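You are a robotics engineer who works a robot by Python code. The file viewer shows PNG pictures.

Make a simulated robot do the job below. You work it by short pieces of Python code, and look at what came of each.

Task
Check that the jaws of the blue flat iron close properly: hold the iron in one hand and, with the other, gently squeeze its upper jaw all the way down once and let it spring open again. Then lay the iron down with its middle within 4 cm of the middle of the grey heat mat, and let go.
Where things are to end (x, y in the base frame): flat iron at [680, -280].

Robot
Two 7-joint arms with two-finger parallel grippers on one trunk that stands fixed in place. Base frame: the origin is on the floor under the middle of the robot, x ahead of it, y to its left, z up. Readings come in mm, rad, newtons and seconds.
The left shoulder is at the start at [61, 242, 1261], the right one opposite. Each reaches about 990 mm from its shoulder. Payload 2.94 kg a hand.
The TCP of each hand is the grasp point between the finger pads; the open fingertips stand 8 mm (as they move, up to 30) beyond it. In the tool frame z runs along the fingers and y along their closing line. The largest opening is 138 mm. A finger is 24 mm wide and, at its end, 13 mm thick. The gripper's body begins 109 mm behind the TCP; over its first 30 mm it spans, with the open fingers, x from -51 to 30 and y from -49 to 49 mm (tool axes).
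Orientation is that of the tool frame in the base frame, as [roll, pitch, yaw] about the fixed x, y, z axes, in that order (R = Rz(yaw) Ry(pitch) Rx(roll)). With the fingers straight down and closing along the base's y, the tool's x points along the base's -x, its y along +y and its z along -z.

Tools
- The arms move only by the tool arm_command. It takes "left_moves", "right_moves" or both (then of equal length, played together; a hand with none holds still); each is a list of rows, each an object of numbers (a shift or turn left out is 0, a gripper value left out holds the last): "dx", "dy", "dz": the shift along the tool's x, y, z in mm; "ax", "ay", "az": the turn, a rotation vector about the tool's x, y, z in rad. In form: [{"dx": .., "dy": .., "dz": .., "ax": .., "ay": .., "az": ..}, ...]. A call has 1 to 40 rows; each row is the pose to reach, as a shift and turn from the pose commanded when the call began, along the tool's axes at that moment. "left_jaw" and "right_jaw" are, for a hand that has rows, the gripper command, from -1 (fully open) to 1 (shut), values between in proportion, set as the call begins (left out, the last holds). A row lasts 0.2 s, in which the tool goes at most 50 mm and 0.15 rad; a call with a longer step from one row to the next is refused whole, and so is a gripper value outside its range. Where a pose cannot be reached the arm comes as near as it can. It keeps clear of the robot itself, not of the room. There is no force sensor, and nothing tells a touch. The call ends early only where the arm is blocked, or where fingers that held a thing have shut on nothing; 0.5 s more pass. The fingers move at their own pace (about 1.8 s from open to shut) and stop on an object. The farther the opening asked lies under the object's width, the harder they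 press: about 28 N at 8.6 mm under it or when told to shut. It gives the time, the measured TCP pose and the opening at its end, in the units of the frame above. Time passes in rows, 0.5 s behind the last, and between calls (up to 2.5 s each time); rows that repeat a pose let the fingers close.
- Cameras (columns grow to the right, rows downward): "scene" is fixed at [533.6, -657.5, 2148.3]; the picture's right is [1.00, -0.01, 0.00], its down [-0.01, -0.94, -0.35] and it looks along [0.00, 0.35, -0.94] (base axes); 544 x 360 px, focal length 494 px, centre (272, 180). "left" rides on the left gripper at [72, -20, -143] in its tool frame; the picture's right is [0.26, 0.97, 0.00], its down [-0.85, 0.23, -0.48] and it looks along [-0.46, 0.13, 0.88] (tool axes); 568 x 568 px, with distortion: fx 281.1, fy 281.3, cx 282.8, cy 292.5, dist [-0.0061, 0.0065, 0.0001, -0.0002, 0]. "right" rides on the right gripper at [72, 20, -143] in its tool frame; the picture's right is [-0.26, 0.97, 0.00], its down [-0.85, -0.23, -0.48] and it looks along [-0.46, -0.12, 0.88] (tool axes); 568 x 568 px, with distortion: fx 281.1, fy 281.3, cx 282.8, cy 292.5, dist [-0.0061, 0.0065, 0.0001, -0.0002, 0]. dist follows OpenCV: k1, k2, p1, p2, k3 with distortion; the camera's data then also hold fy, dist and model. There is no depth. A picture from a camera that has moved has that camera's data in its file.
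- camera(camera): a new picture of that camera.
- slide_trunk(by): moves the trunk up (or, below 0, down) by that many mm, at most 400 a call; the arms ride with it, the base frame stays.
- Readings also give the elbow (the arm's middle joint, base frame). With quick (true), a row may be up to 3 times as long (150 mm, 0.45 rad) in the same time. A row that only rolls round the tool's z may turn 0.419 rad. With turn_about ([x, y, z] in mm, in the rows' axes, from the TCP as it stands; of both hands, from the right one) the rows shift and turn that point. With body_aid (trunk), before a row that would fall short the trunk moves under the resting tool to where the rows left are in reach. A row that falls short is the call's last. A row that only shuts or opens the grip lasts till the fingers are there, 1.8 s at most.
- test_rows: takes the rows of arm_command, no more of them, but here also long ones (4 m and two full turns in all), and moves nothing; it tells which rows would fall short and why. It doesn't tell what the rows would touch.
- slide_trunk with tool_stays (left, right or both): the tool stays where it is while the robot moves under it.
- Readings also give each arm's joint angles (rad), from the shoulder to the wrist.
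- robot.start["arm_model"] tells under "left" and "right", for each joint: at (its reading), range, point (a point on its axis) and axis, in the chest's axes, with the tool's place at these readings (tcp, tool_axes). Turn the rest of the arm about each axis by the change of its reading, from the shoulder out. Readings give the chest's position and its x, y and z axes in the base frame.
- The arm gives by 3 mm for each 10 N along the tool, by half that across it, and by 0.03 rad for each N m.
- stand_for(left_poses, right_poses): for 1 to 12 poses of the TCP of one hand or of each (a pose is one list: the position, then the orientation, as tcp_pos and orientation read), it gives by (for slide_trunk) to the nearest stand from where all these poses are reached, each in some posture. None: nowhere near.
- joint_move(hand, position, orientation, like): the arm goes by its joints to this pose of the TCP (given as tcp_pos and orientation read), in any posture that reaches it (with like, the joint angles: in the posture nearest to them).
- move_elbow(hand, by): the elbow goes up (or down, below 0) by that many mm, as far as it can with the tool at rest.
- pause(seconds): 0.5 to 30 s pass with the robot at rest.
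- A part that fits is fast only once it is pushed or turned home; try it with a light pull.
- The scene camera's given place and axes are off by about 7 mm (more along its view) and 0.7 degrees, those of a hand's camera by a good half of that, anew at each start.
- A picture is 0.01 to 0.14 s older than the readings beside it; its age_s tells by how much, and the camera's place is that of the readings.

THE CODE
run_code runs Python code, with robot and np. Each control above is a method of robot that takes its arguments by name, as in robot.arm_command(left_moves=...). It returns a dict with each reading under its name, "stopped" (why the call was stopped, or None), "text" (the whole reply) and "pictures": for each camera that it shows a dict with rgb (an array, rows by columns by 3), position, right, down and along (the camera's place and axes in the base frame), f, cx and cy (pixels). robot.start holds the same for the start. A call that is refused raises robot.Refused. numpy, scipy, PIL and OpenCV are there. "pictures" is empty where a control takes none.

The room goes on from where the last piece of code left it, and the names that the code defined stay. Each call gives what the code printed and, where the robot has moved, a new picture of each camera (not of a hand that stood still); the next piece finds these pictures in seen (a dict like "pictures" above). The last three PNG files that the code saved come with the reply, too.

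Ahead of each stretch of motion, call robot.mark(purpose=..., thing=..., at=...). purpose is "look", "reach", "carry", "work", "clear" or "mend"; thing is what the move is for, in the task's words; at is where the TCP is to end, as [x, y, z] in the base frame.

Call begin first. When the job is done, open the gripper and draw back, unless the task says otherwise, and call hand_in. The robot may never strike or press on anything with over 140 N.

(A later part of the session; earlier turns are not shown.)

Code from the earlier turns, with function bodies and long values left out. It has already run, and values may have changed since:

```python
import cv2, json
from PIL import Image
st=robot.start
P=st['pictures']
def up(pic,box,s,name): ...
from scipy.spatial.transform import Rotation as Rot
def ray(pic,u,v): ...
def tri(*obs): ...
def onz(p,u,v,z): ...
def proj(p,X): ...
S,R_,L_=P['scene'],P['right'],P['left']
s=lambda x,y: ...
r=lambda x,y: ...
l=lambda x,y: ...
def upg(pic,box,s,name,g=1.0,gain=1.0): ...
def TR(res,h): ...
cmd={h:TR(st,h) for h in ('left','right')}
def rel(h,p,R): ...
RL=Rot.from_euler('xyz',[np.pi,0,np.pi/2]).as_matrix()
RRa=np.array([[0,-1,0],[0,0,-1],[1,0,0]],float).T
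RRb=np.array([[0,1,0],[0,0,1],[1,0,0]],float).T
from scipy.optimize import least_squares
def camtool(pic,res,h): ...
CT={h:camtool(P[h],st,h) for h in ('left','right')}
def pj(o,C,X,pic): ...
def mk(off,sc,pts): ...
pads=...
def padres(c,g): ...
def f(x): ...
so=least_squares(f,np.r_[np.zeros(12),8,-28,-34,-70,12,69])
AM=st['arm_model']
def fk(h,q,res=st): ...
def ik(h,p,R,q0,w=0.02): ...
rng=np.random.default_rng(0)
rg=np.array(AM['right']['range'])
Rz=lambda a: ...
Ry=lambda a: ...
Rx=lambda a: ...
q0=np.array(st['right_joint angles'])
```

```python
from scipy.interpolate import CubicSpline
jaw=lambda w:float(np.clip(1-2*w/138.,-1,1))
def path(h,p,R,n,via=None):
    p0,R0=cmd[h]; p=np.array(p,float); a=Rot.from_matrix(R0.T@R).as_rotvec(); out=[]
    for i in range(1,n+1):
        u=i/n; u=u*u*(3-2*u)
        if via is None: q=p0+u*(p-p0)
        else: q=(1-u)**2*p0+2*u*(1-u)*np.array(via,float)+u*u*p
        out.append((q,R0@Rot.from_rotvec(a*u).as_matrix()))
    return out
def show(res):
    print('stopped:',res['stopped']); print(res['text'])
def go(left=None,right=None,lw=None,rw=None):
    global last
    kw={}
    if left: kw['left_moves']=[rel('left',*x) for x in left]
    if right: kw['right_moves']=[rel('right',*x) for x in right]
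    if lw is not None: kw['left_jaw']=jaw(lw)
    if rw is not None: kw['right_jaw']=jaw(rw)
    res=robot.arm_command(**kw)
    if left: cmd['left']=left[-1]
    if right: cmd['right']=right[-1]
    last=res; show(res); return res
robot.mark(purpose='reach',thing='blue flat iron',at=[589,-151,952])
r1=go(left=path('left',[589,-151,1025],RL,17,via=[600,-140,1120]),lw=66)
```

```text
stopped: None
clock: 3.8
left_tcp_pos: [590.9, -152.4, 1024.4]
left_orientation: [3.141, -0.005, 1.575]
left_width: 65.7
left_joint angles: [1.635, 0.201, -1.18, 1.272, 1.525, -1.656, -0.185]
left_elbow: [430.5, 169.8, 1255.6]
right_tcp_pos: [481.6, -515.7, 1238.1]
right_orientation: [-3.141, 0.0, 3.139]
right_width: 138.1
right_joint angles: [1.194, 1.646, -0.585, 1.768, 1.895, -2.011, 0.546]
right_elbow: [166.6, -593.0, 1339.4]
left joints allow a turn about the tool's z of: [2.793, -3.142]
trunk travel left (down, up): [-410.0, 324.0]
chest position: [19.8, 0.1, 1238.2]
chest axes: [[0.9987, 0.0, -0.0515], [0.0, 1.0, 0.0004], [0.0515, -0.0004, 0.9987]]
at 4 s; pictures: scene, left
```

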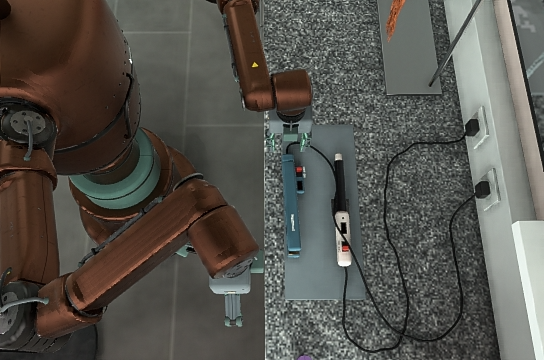

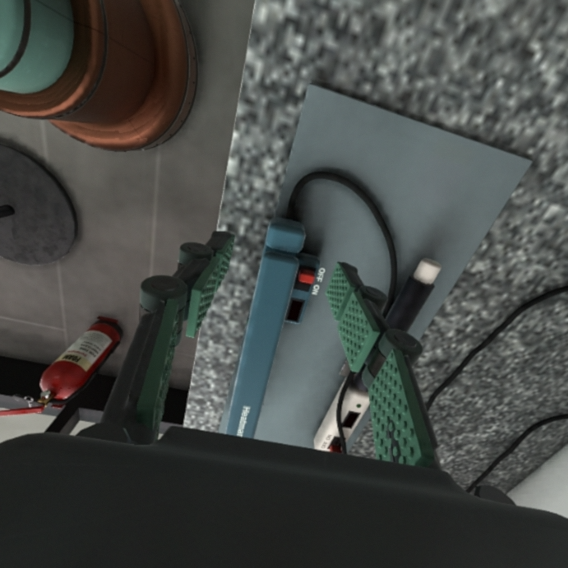

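```python
c1=robot.camera(camera='left'); L1=c1['pictures']['left']; print(c1['text']); print({a:b for a,b in L1.items() if a!='rgb'})
c1r=robot.camera(camera='right'); R1=c1r['pictures']['right']
S1=seen['scene']
upg(L1,(200,200,380,340),7,'a.png',0.7,1.3)
upg(L1,(280,60,560,460),3,'b.png',0.7,1.2)
upg(R1,(420,160,568,330),7,'c.png',0.8,1.2)
```

```text
taken
{'position': array([ 569.1,  -80.5, 1168.9]), 'right': array([ 0.964,  0.266, -0.   ]), 'down': array([ 0.234, -0.85 ,  0.473]), 'along': array([ 0.125, -0.456, -0.881]), 'f': 281.1, 'cx': 282.8, 'cy': 292.5, 'fy': 281.3, 'dist': array([-0.006,  0.006,  0.   , -0.   ,  0.   ]), 'model': 'radial', 'age_s': 0.03}
at 4 s; pictures: a.png, b.png, c.png
```

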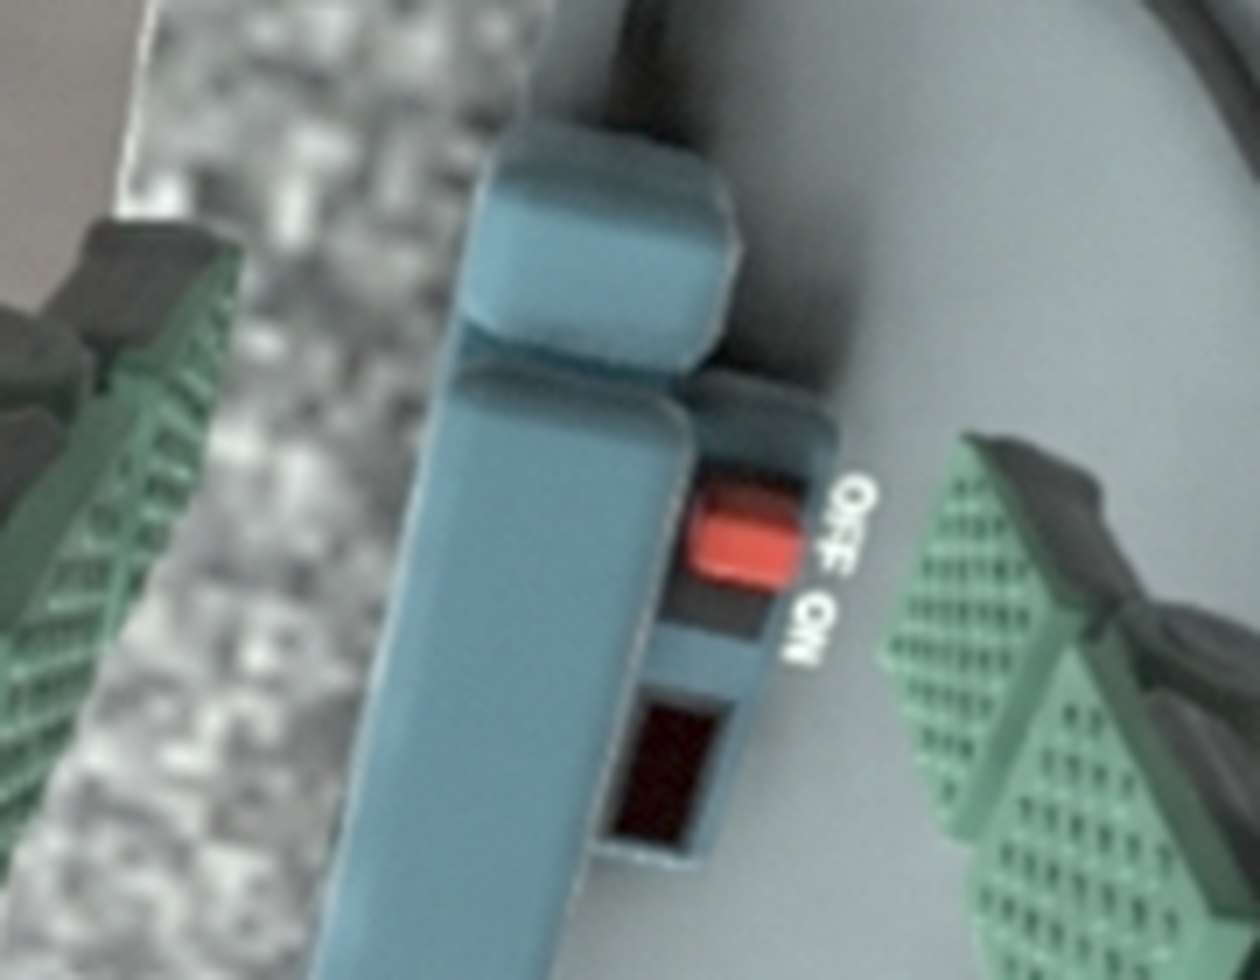

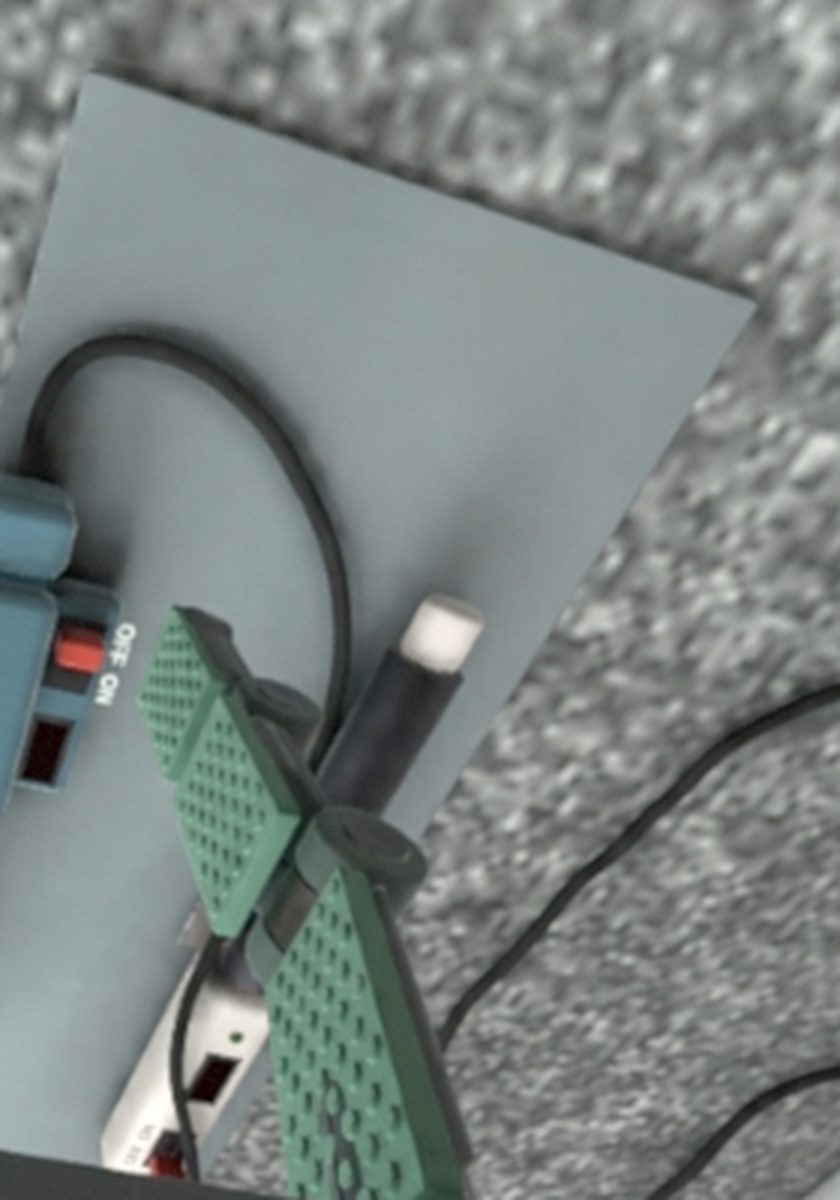

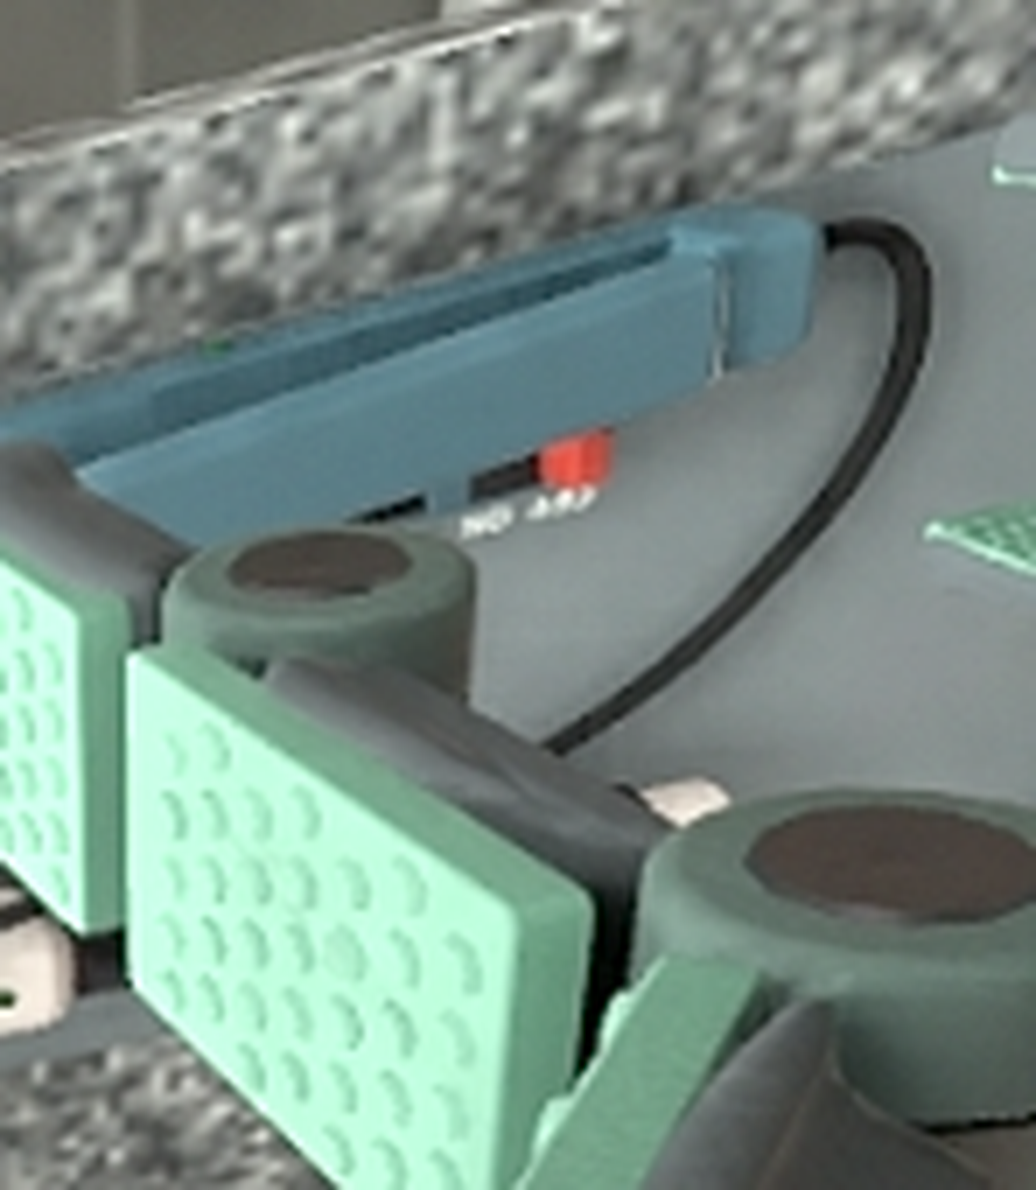

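```python
def Cm(pic): 
    C=np.array([pic['right'],pic['down'],pic['along']]).T
    U,_,V=np.linalg.svd(C); return U@V
def pjv(o,C,X,pic):
    d=(np.asarray(X,float)-o)@C; x,y=d[...,0]/d[...,2],d[...,1]/d[...,2]
    if 'dist' in pic:
        k1,k2,p1,p2,k3=pic['dist']; r2=x*x+y*y; f=1+k1*r2+k2*r2*r2
        x,y=x*f+2*p1*x*y+p2*(r2+2*x*x),y*f+p1*(r2+2*y*y)+2*p2*x*y
    return np.stack([pic['cx']+pic['f']*x,pic['cy']+pic.get('fy',pic['f'])*y],-1)
xs=np.arange(500,1100,1.5); ys=np.arange(-800,250,1.5); Z0=916
G=np.stack(list(np.meshgrid(xs,ys))+[np.full((len(ys),len(xs)),Z0)],-1)
def rect(pic):
    uv=pjv(pic['position'],Cm(pic),G,pic).astype(np.float32)-0.5
    return cv2.remap(np.asarray(pic['rgb']).astype(np.uint8),uv[...,0],uv[...,1],cv2.INTER_CUBIC)
V={'S':S,'L0':L_,'L1':L1,'R':R_}
RC={k:rect(v) for k,v in V.items()}
Image.fromarray(np.hstack(list(RC.values()))[::-1]).save('a.png')
def prep(a):
    g=a.astype(np.float32).mean(2); return cv2.GaussianBlur(g,(0,0),1.2)-cv2.GaussianBlur(g,(0,0),6)
PR={k:prep(v) for k,v in RC.items()}
M=[]
for a,b in (('L0','L1'),('L0','S'),('L1','S'),('R','S'),('R','L0'),('R','L1')):
    n=0;sh=[]
    for j in range(30,len(ys)-30,18):
        for i in range(26,len(xs)-30,18):
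            T=PR[a][j-12:j+13,i-12:i+13]
            if min(T[:8,:8].std(),T[-8:,:8].std(),T[:8,-8:].std(),T[-8:,-8:].std())<4: continue
            W=PR[b][j-24:j+25,i-24:i+25]
            c=cv2.matchTemplate(W,T,cv2.TM_CCOEFF_NORMED); v,u=np.unravel_index(c.argmax(),c.shape)
            if c.max()<0.8 or u in(0,24) or v in (0,24): continue
            du=0.5*(c[v,u-1]-c[v,u+1])/(c[v,u-1]-2*c[v,u]+c[v,u+1]); dv=0.5*(c[v-1,u]-c[v+1,u])/(c[v-1,u]-2*c[v,u]+c[v+1,u])
            X=G[j,i]; d=np.array([(u-12+du)*1.5,(v-12+dv)*1.5,0])
            M.append((a,pjv(V[a]['position'],Cm(V[a]),X,V[a]),b,pjv(V[b]['position'],Cm(V[b]),X+d,V[b]))); n+=1; sh.append(d)
    print(a,b,n,np.median(sh,0) if n else '',np.std(sh,0) if n else '')
print({k:v for k,v in c1.items() if k!='pictures'})
print(camtool(L1,r1,'left'), r1['pictures'].keys())
if 'left' in r1['pictures']: print(camtool(r1['pictures']['left'],r1,'left'))
```

```text
L0 L1 39 [-2.033  3.572  0.   ] [5.274 2.344 0.   ]
L0 S 199 [-3.622  4.629  0.   ] [2.446 2.944 0.   ]
L1 S 86 [ 0.474 -7.33   0.   ] [5.796 5.401 0.   ]
R S 182 [1.194 5.956 0.   ] [2.664 2.205 0.   ]
R L0 18 [5.219 8.815 0.   ] [0.918 3.239 0.   ]
R L1 15 [ 0.023 16.534  0.   ] [2.968 0.857 0.   ]
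{'stopped': None, 'text': 'taken', 'taken': ''}
(array([  72.713,  -21.412, -144.151]), array([[ 0.262, -0.848, -0.461],
       [ 0.965,  0.231,  0.123],
       [ 0.002, -0.477,  0.879]])) dict_keys([])
at 4 s; pictures: a.png
```

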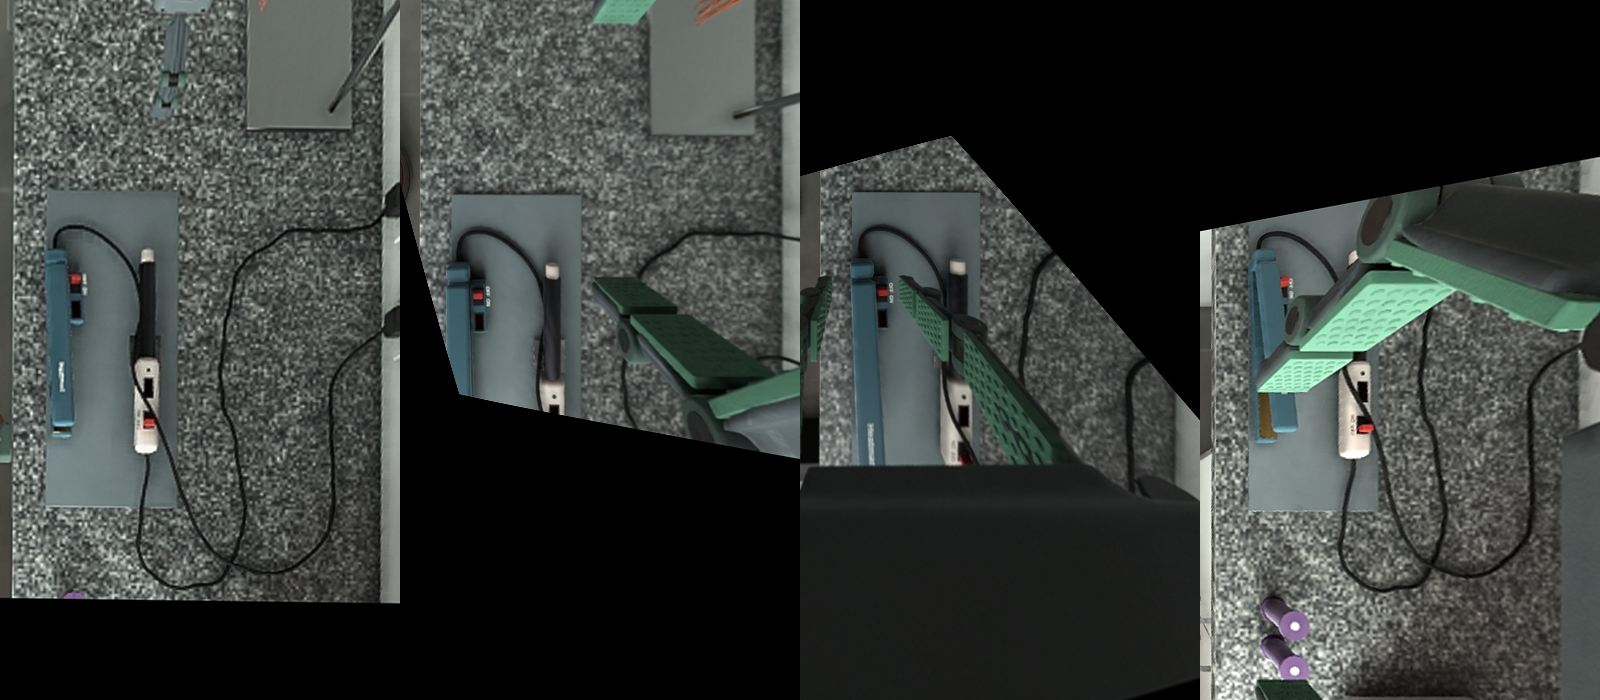

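```python
l1=lambda x,y:('L1',200+x/7,200+y/7)
l1b=lambda x,y:('L1',280+x/3,60+y/3)
l0=lambda x,y:('L0',60+x/8,10+y/8)
l0b=lambda x,y:('L0',x/4,y/4)
rr=lambda x,y:('R',420+x/7,160+y/7)
rb=lambda x,y:('R',280+x/4,160+y/4)
ss=lambda x,y:('S',260+x/5,100+y/5)
PT={'m1':[ss(111,125),l0b(1125,328),l1b(88,70)],'m2':[ss(466,125),l0b(990,953),l1b(757,302)],
'm3':[ss(126,995),rb(67,350)],'m4':[ss(530,996),rb(157,697)],
'led':[ss(415,590),l0b(87,597),rb(563,570),l1b(236,1037)],
'sw':[ss(196,344),l0(688,565),rr(580,462),l1(745,555)],
'disp':[ss(200,427),l0(410,493),l1(670,775)],
'ON':[l0(620,675),l1(812,630),rr(487,520)],'OFF':[l0(737,703),l1(845,523),rr(560,502)],
'tipP':[l1(878,655),rr(925,528)]}
camof={'S':'S','L0':'left','L1':'left','R':'right'}
def corr(pic,c):
    C=Cm(pic); return pic['position']+C@c[:3],C@Rot.from_rotvec(c[3:]).as_matrix()
def nrm(pic,uv):
    uv=np.atleast_2d(np.array(uv,float))
    K=np.array([[pic['f'],0,pic['cx']],[0,pic.get('fy',pic['f']),pic['cy']],[0,0,1]])
    x=cv2.undistortPoints(uv[:,None,:],K,np.array(pic.get('dist',np.zeros(5))))[:,0]
    return np.c_[x,np.ones(len(x))]
def trir(rays):
    A=np.zeros((3,3));b=np.zeros(3)
    for o,d in rays:
        d=d/np.linalg.norm(d); Mm=(np.eye(3)-np.outer(d,d))/np.linalg.norm(o-[600,-200,930])**2;A+=Mm;b+=Mm@o
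    return np.linalg.solve(A,b)
GR={}
for a,ua,b,ub in M: GR.setdefault((a,b),[]).append(np.r_[ua,ub])
GR={k:(nrm(V[k[0]],np.array(v)[:,:2]),nrm(V[k[1]],np.array(v)[:,2:])) for k,v in GR.items()}
NOM={'left':(np.array([72.4,-20.5,-143.3]),CT['left'][1]),'right':(np.array([72.4,20,-143.5]),CT['right'][1])}
def model(x,usepad,ret=False):
    c={'S':x[:6],'left':x[6:12],'right':x[12:18]}; zt=x[18]; g=x[19:26]; nz={'L0':x[26:32],'L1':x[32:38],'R':x[38:44],'S':np.zeros(6)}
    cam={k:corr(V[k],c[camof[k]]+nz[k]) for k in V}; out=[]
    for (a,b),(na,nb) in GR.items():
        X=[]
        for k,n in ((a,na),(b,nb)):
            o,C=cam[k]; d=n@C.T; X.append(o+d*((zt-o[2])/d[:,2])[:,None])
        e=(X[0]-X[1])[:,:2].ravel()/0.7; out+=list(np.sign(e)*np.sqrt(np.log1p(e*e)))
    XP={}
    for k,ob in PT.items():
        X=trir([(cam[v][0],cam[v][1]@nrm(V[v],(u,w))[0]) for v,u,w in ob]); XP[k]=X
        for v,u,w in ob: out+=list((pjv(*cam[v],X,V[v])-(u,w))/0.5)
    out+=list(c['S'][:3]/7)+list(c['S'][3:]/0.01)
    for h in ('left','right'): out+=list(c[h][:3]/3.5)+list(c[h][3:]/0.006)
    for k in ('L0','L1','R'): out+=list(nz[k][:3]/0.7)+list(nz[k][3:]/0.0015)
    out+=[(g[0]-8)/1.5,(g[4]-12)/0.5,(g[5]-69)/0.7,g[6]/3,(g[1]+27)/10,(g[2]+33)/10,(g[3]+67)/10]
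    if usepad:
        for (h,sg),pts in pads.items():
            o,C=NOM[h]; o=o+C@c[h][:3]; C=C@Rot.from_rotvec(c[h][3:]).as_matrix()
            for i,uv in enumerate(pts):
                out+=list((pj(o,C,[g[6]+g[4]*(1 if i%2==0 else -1),sg*g[5],g[i//2]],P[h])-uv)/1.2)
    if ret: return cam,XP,c
    return out
x0=np.zeros(44); x0[18]=916; x0[19:26]=[8,-27,-33,-67,12,69,0]
for up_ in (False,True):
    so=least_squares(model,x0,args=(up_,),x_scale='jac'); x=so.x
    sd=np.sqrt(np.diag(np.linalg.inv(so.jac.T@so.jac)))
    print('cost',so.cost,len(so.fun)); print(x[:6],x[6:12],x[12:18],x[18],x[19:26],x[26:],sep='\n'); print('sd',sd[6:26])
    cam,XP,CC=model(x,up_,True)
    for k,v in XP.items(): print(k,v)
    p,R=TR(r1,'left'); print('tip in tool',R.T@(XP['tipP']-p))
```

```text
cost 124.89715878662889 1179
[ 2.502  4.235  0.33  -0.002  0.005 -0.003]
[-0.647  2.483  1.606 -0.001  0.003  0.002]
[ 2.913  1.333 -0.119 -0.001 -0.003  0.001]
905.2208885489173
[  8. -27. -33. -67.  12.  69.   0.]
[ 0.086 -0.062  0.115 -0.001  0.001 -0.    -0.112  0.161 -0.051  0.
 -0.001  0.     0.117  0.053 -0.005 -0.    -0.     0.   ]
sd [ 0.73   1.306  2.23   0.001  0.002  0.003  2.069  1.958  2.262  0.002
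  0.002  0.003  3.125  1.5   10.    10.    10.     0.5    0.7    3.   ]
m1 [578.732 -41.498 912.376]
m2 [775.67  -41.578 909.043]
m3 [ 577.706 -514.516  909.008]
m4 [ 776.912 -515.622  905.093]
led [ 726.63  -320.997  943.385]
sw [ 620.167 -184.866  936.173]
disp [ 622.015 -225.179  927.565]
ON [ 634.978 -198.075  925.564]
OFF [ 634.197 -181.53   925.431]
tipP [ 621.658 -163.382 1001.421]
tip in tool [-11.226  30.698  22.941]
cost 153.8769657284406 1239
[ 4.92   7.016 -4.147 -0.002  0.004 -0.005]
[ 0.676  1.763  4.878 -0.     0.005  0.   ]
[-0.372  2.448  2.653 -0.    -0.002 -0.   ]
899.658130815882
[  7.189 -26.35  -33.052 -66.617  11.702  70.041   1.513]
[-0.879  0.643 -0.124 -0.001  0.    -0.001 -0.466 -0.56   0.033  0.
 -0.001  0.     0.393 -0.333 -0.027 -0.001  0.    -0.001]
sd [0.313 0.897 1.41  0.001 0.001 0.001 0.367 0.916 1.423 0.002 0.002 0.001
 1.838 1.289 1.305 1.297 1.305 0.147 0.584 0.83 ]
m1 [579.708 -41.138 906.8  ]
m2 [778.01  -40.723 903.601]
m3 [ 579.92  -517.556  903.556]
m4 [ 780.538 -518.133  899.555]
led [ 729.386 -322.255  938.097]
sw [ 621.809 -185.426  930.87 ]
disp [ 623.772 -225.999  922.22 ]
ON [ 636.76  -198.687  920.186]
OFF [ 635.929 -182.026  920.053]
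tipP [ 623.252 -163.808  996.602]
tip in tool [-11.683  32.287  27.759]
at 4 s; pictures: none, as the robot has not moved
```

```python
def onzc(v,u,w,z):
    o,C=cam[v]; d=C@nrm(V[v],(u,w))[0]; return o+d*(z-o[2])/d[2]
def onxc(v,u,w,x):
    o,C=cam[v]; d=C@nrm(V[v],(u,w))[0]; return o+d*(x-o[0])/d[0]
def tric(*ob):
    X=trir([(cam[v][0],cam[v][1]@nrm(V[v],(u,w))[0]) for v,u,w in ob])
    return X,[np.round(pjv(*cam[v],X,V[v])-(u,w),1) for v,u,w in ob]
print('block top',tric(l1(595,275),l0(925,380),rr(768,295),ss(139,285)))
print('upper tip',tric(ss(172,744),rb(365,395)))
print('lower tip',tric(ss(168,780),rb(315,345)))
def box(x0,x1,y0,y1,z0,z1,T=None):
    c=np.array([[x,y,z] for x in (x0,x1) for y in (y0,y1) for z in (z0,z1)],float)
    if T: c=np.array([T(p) for p in c])
    return [(c[i],c[j]) for i in range(8) for j in range(i+1,8) if bin(i^j).count('1')==1]
def overlay(pic,oc,bx,sc,segs,name,g=0.7,gain=1.3):
    upg(pic,bx,sc,name,g,gain); im=np.array(Image.open(name))
    for col,sg in segs:
        for a,b in sg:
            pa=(pjv(*oc,a,pic)-bx[:2])*sc; pb=(pjv(*oc,b,pic)-bx[:2])*sc
            cv2.line(im,tuple(int(t) for t in pa.round()),tuple(int(t) for t in pb.round()),col,1,cv2.LINE_AA)
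    Image.fromarray(im).save(name)
def iron(xc,yr,zb,w=32,hb=32,lb=20,hj=15,L=280,ang=12):
    hp=np.array([xc,yr-24,zb+24.])
    return [((255,255,0),box(xc-w/2,xc+w/2,yr-lb,yr,zb,zb+hb)),((255,0,255),box(xc-w/2,xc+w/2,yr-L,yr,zb,zb+hj)),
      ((255,0,0),box(xc-w/2,xc+w/2,yr-L,yr-24,zb+20,zb+20+hj,lambda p:hp+Rx(-ang)@(p-hp)))]
sg=iron(595,-143,904)
overlay(L1,cam['L1'],(200,200,380,440),5,sg,'a.png')
overlay(L_,cam['L0'],(60,10,220,120),8,sg,'b.png')
overlay(R1,cam['R'],(340,170,568,290),6,sg,'c.png',0.9,1.2)
```

```text
block top (array([ 592.27 , -153.048,  935.204]), [array([0.2, 0.3]), array([ 0.7, -0.6]), array([-0.1,  0.2]), array([-0.1,  0.5])])
upper tip (array([ 601.594, -408.238,  977.245]), [array([-0. , -0.3]), array([-0.1,  0. ])])
lower tip (array([ 602.598, -412.511,  913.299]), [array([ 0. , -0.3]), array([-0.1,  0. ])])
at 4 s; pictures: a.png, b.png, c.png
```

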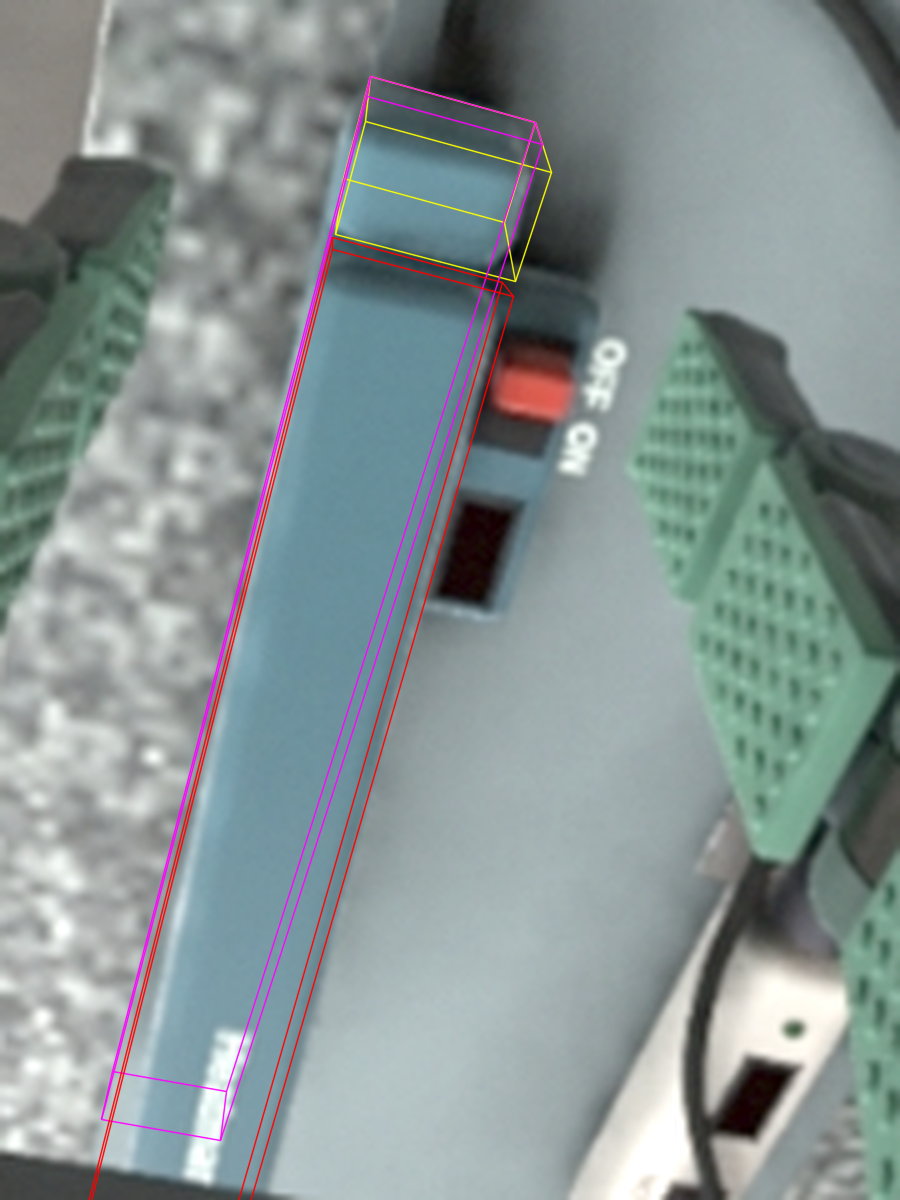

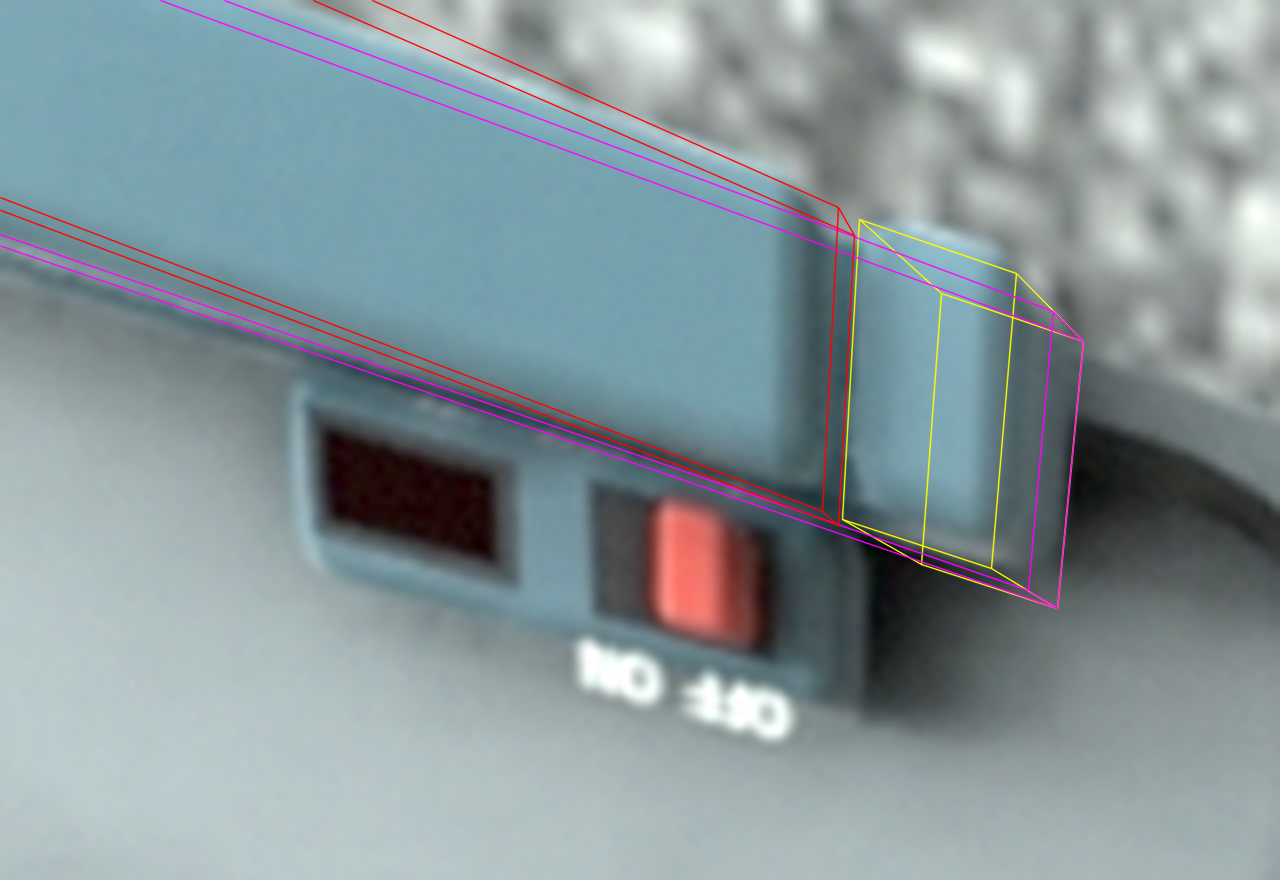

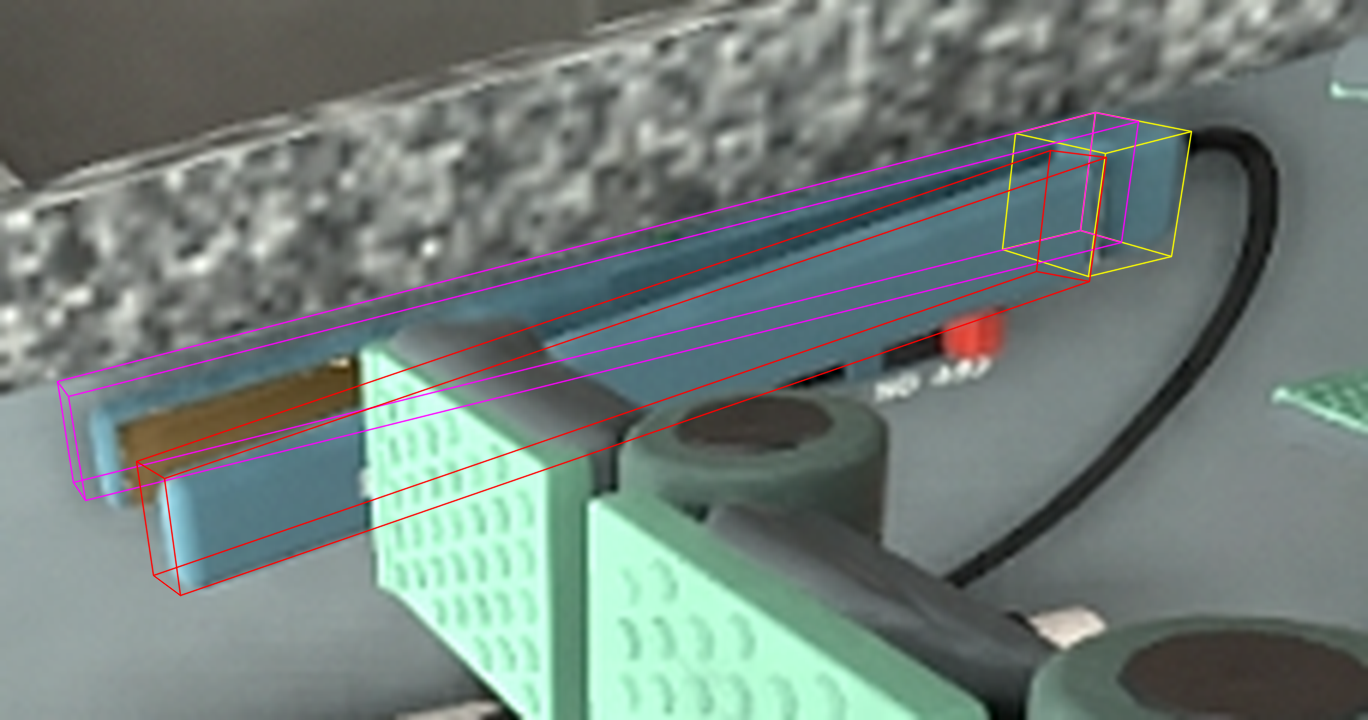

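```python
def iron2(o,R,w=32,hb=32,lb=20,hj=14,L=272,ang=11.5):
    T=lambda p:np.array(o)+R@p
    hp=np.array([0,-10,19.])
    return [((255,255,0),box(-w/2,w/2,-lb,0,0,hb,T)),((255,0,255),box(-w/2,w/2,-L,0,0,hj,T)),
      ((0,255,0),box(w/2,w/2+22,-94,-24,0,16,T)),
      ((255,0,0),box(-w/2,w/2,-L,-22,18,18+hj,lambda p:T(hp+Rx(-ang)@(p-hp))))]
O0=np.array([592,-143.3,904.]); RI0=Rz(2.2)
sg=iron2(O0,RI0)
overlay(L1,cam['L1'],(230,205,350,345),9,sg,'a.png')
overlay(L_,cam['L0'],(60,10,220,120),8,sg,'b.png')
overlay(R1,cam['R'],(340,170,568,290),6,sg,'c.png',0.9,1.2)
```

```text
at 4 s; pictures: a.png, b.png, c.png
```

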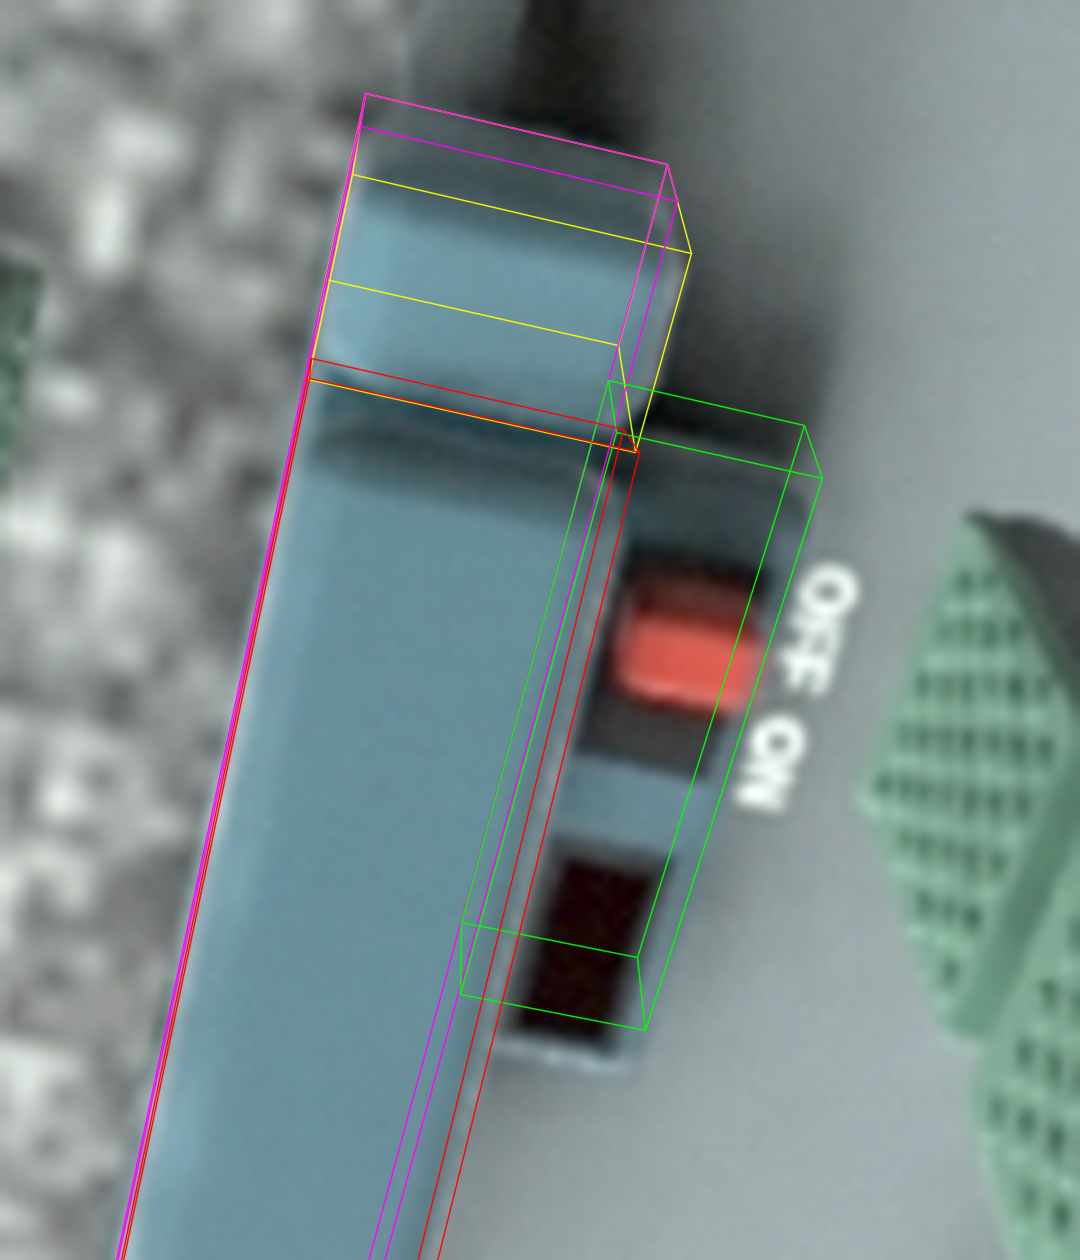

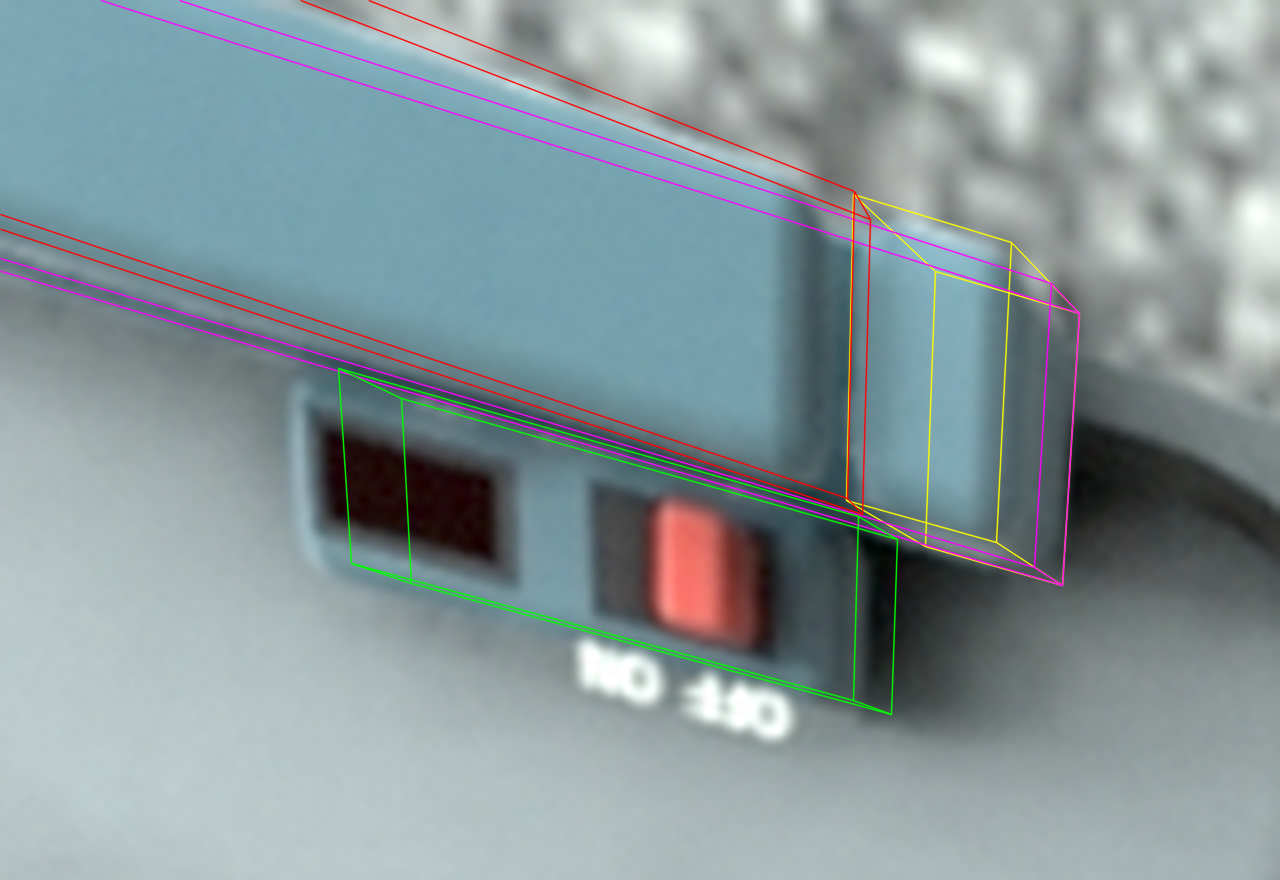

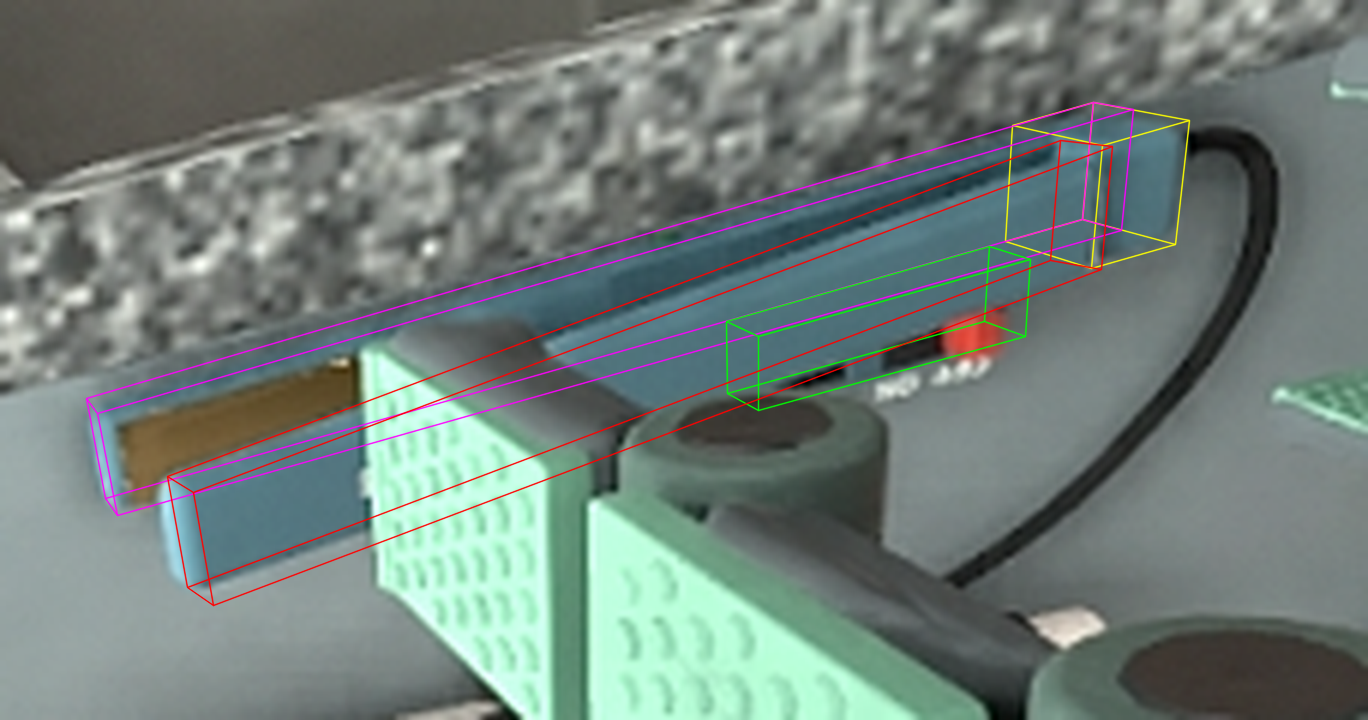

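```python
RG=Rz(1.9)@RL
robot.mark(purpose='reach',thing='blue flat iron',at=[592,-152,938])
r2=go(left=path('left',[592,-152.2,938],RG,9),lw=50)
L2=robot.camera(camera='left')['pictures']['left']; R2=robot.camera(camera='right')['pictures']['right']
O0=np.array([592.7,-143.5,904.]); RI0=Rz(2.0)
def iron2(o,R,w=31.5,hb=32,lb=20,hj=15,L=272,ang=10.3):
    T=lambda p:np.array(o)+R@p
    hp=np.array([0,-27,20.])
    return [((255,255,0),box(-w/2,w/2,-lb,0,0,hb,T)),((255,0,255),box(-w/2,w/2,-L,0,0,hj,T)),
      ((0,255,0),box(w/2,w/2+22,-99,-27,0,16,T)),
      ((255,0,0),box(-w/2,w/2,-L,-27,20,20+hj,lambda p:T(hp+Rx(-ang)@(p-hp))))]
def fing(res,h,tip=29):
    p,R=TR(res,h); w=res[h+'_width']/2; T=lambda q:p+R@q
    return [((0,255,255),box(-12,12,s_*w,s_*(w+0.1),tip-34,tip,T)) for s_ in (1,-1)]
sg=iron2(O0,RI0)+fing(r2,'left')
overlay(L2,corr(L2,CC['left']),(200,210,380,380),6,sg,'a.png')
upg(R2,(470,160,568,260),11,'b.png',0.9,1.1)
overlay(R2,cam['R'],(470,160,568,260),11,sg,'c.png',0.9,1.1)
```

```text
stopped: None
clock: 5.9
left_tcp_pos: [592.6, -152.0, 938.4]
left_orientation: [-3.137, 0.002, 1.601]
left_width: 49.3
left_joint angles: [1.518, 0.155, -1.251, 1.234, 1.428, -1.555, -0.185]
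left_elbow: [426.4, 164.2, 1204.8]
right_tcp_pos: [481.6, -515.8, 1238.1]
right_orientation: [-3.141, 0.0, 3.139]
right_width: 138.1
right_joint angles: [1.196, 1.646, -0.585, 1.768, 1.895, -2.011, 0.546]
right_elbow: [166.6, -593.0, 1339.4]
left joints allow a turn about the tool's z of: [2.793, -3.491]
trunk travel left (down, up): [-410.0, 324.0]
chest position: [19.8, -0.0, 1238.2]
chest axes: [[0.9987, 0.0, -0.0515], [0.0, 1.0, 0.0005], [0.0515, -0.0005, 0.9987]]
at 6 s; pictures: scene, left, a.png, b.png, c.png
```

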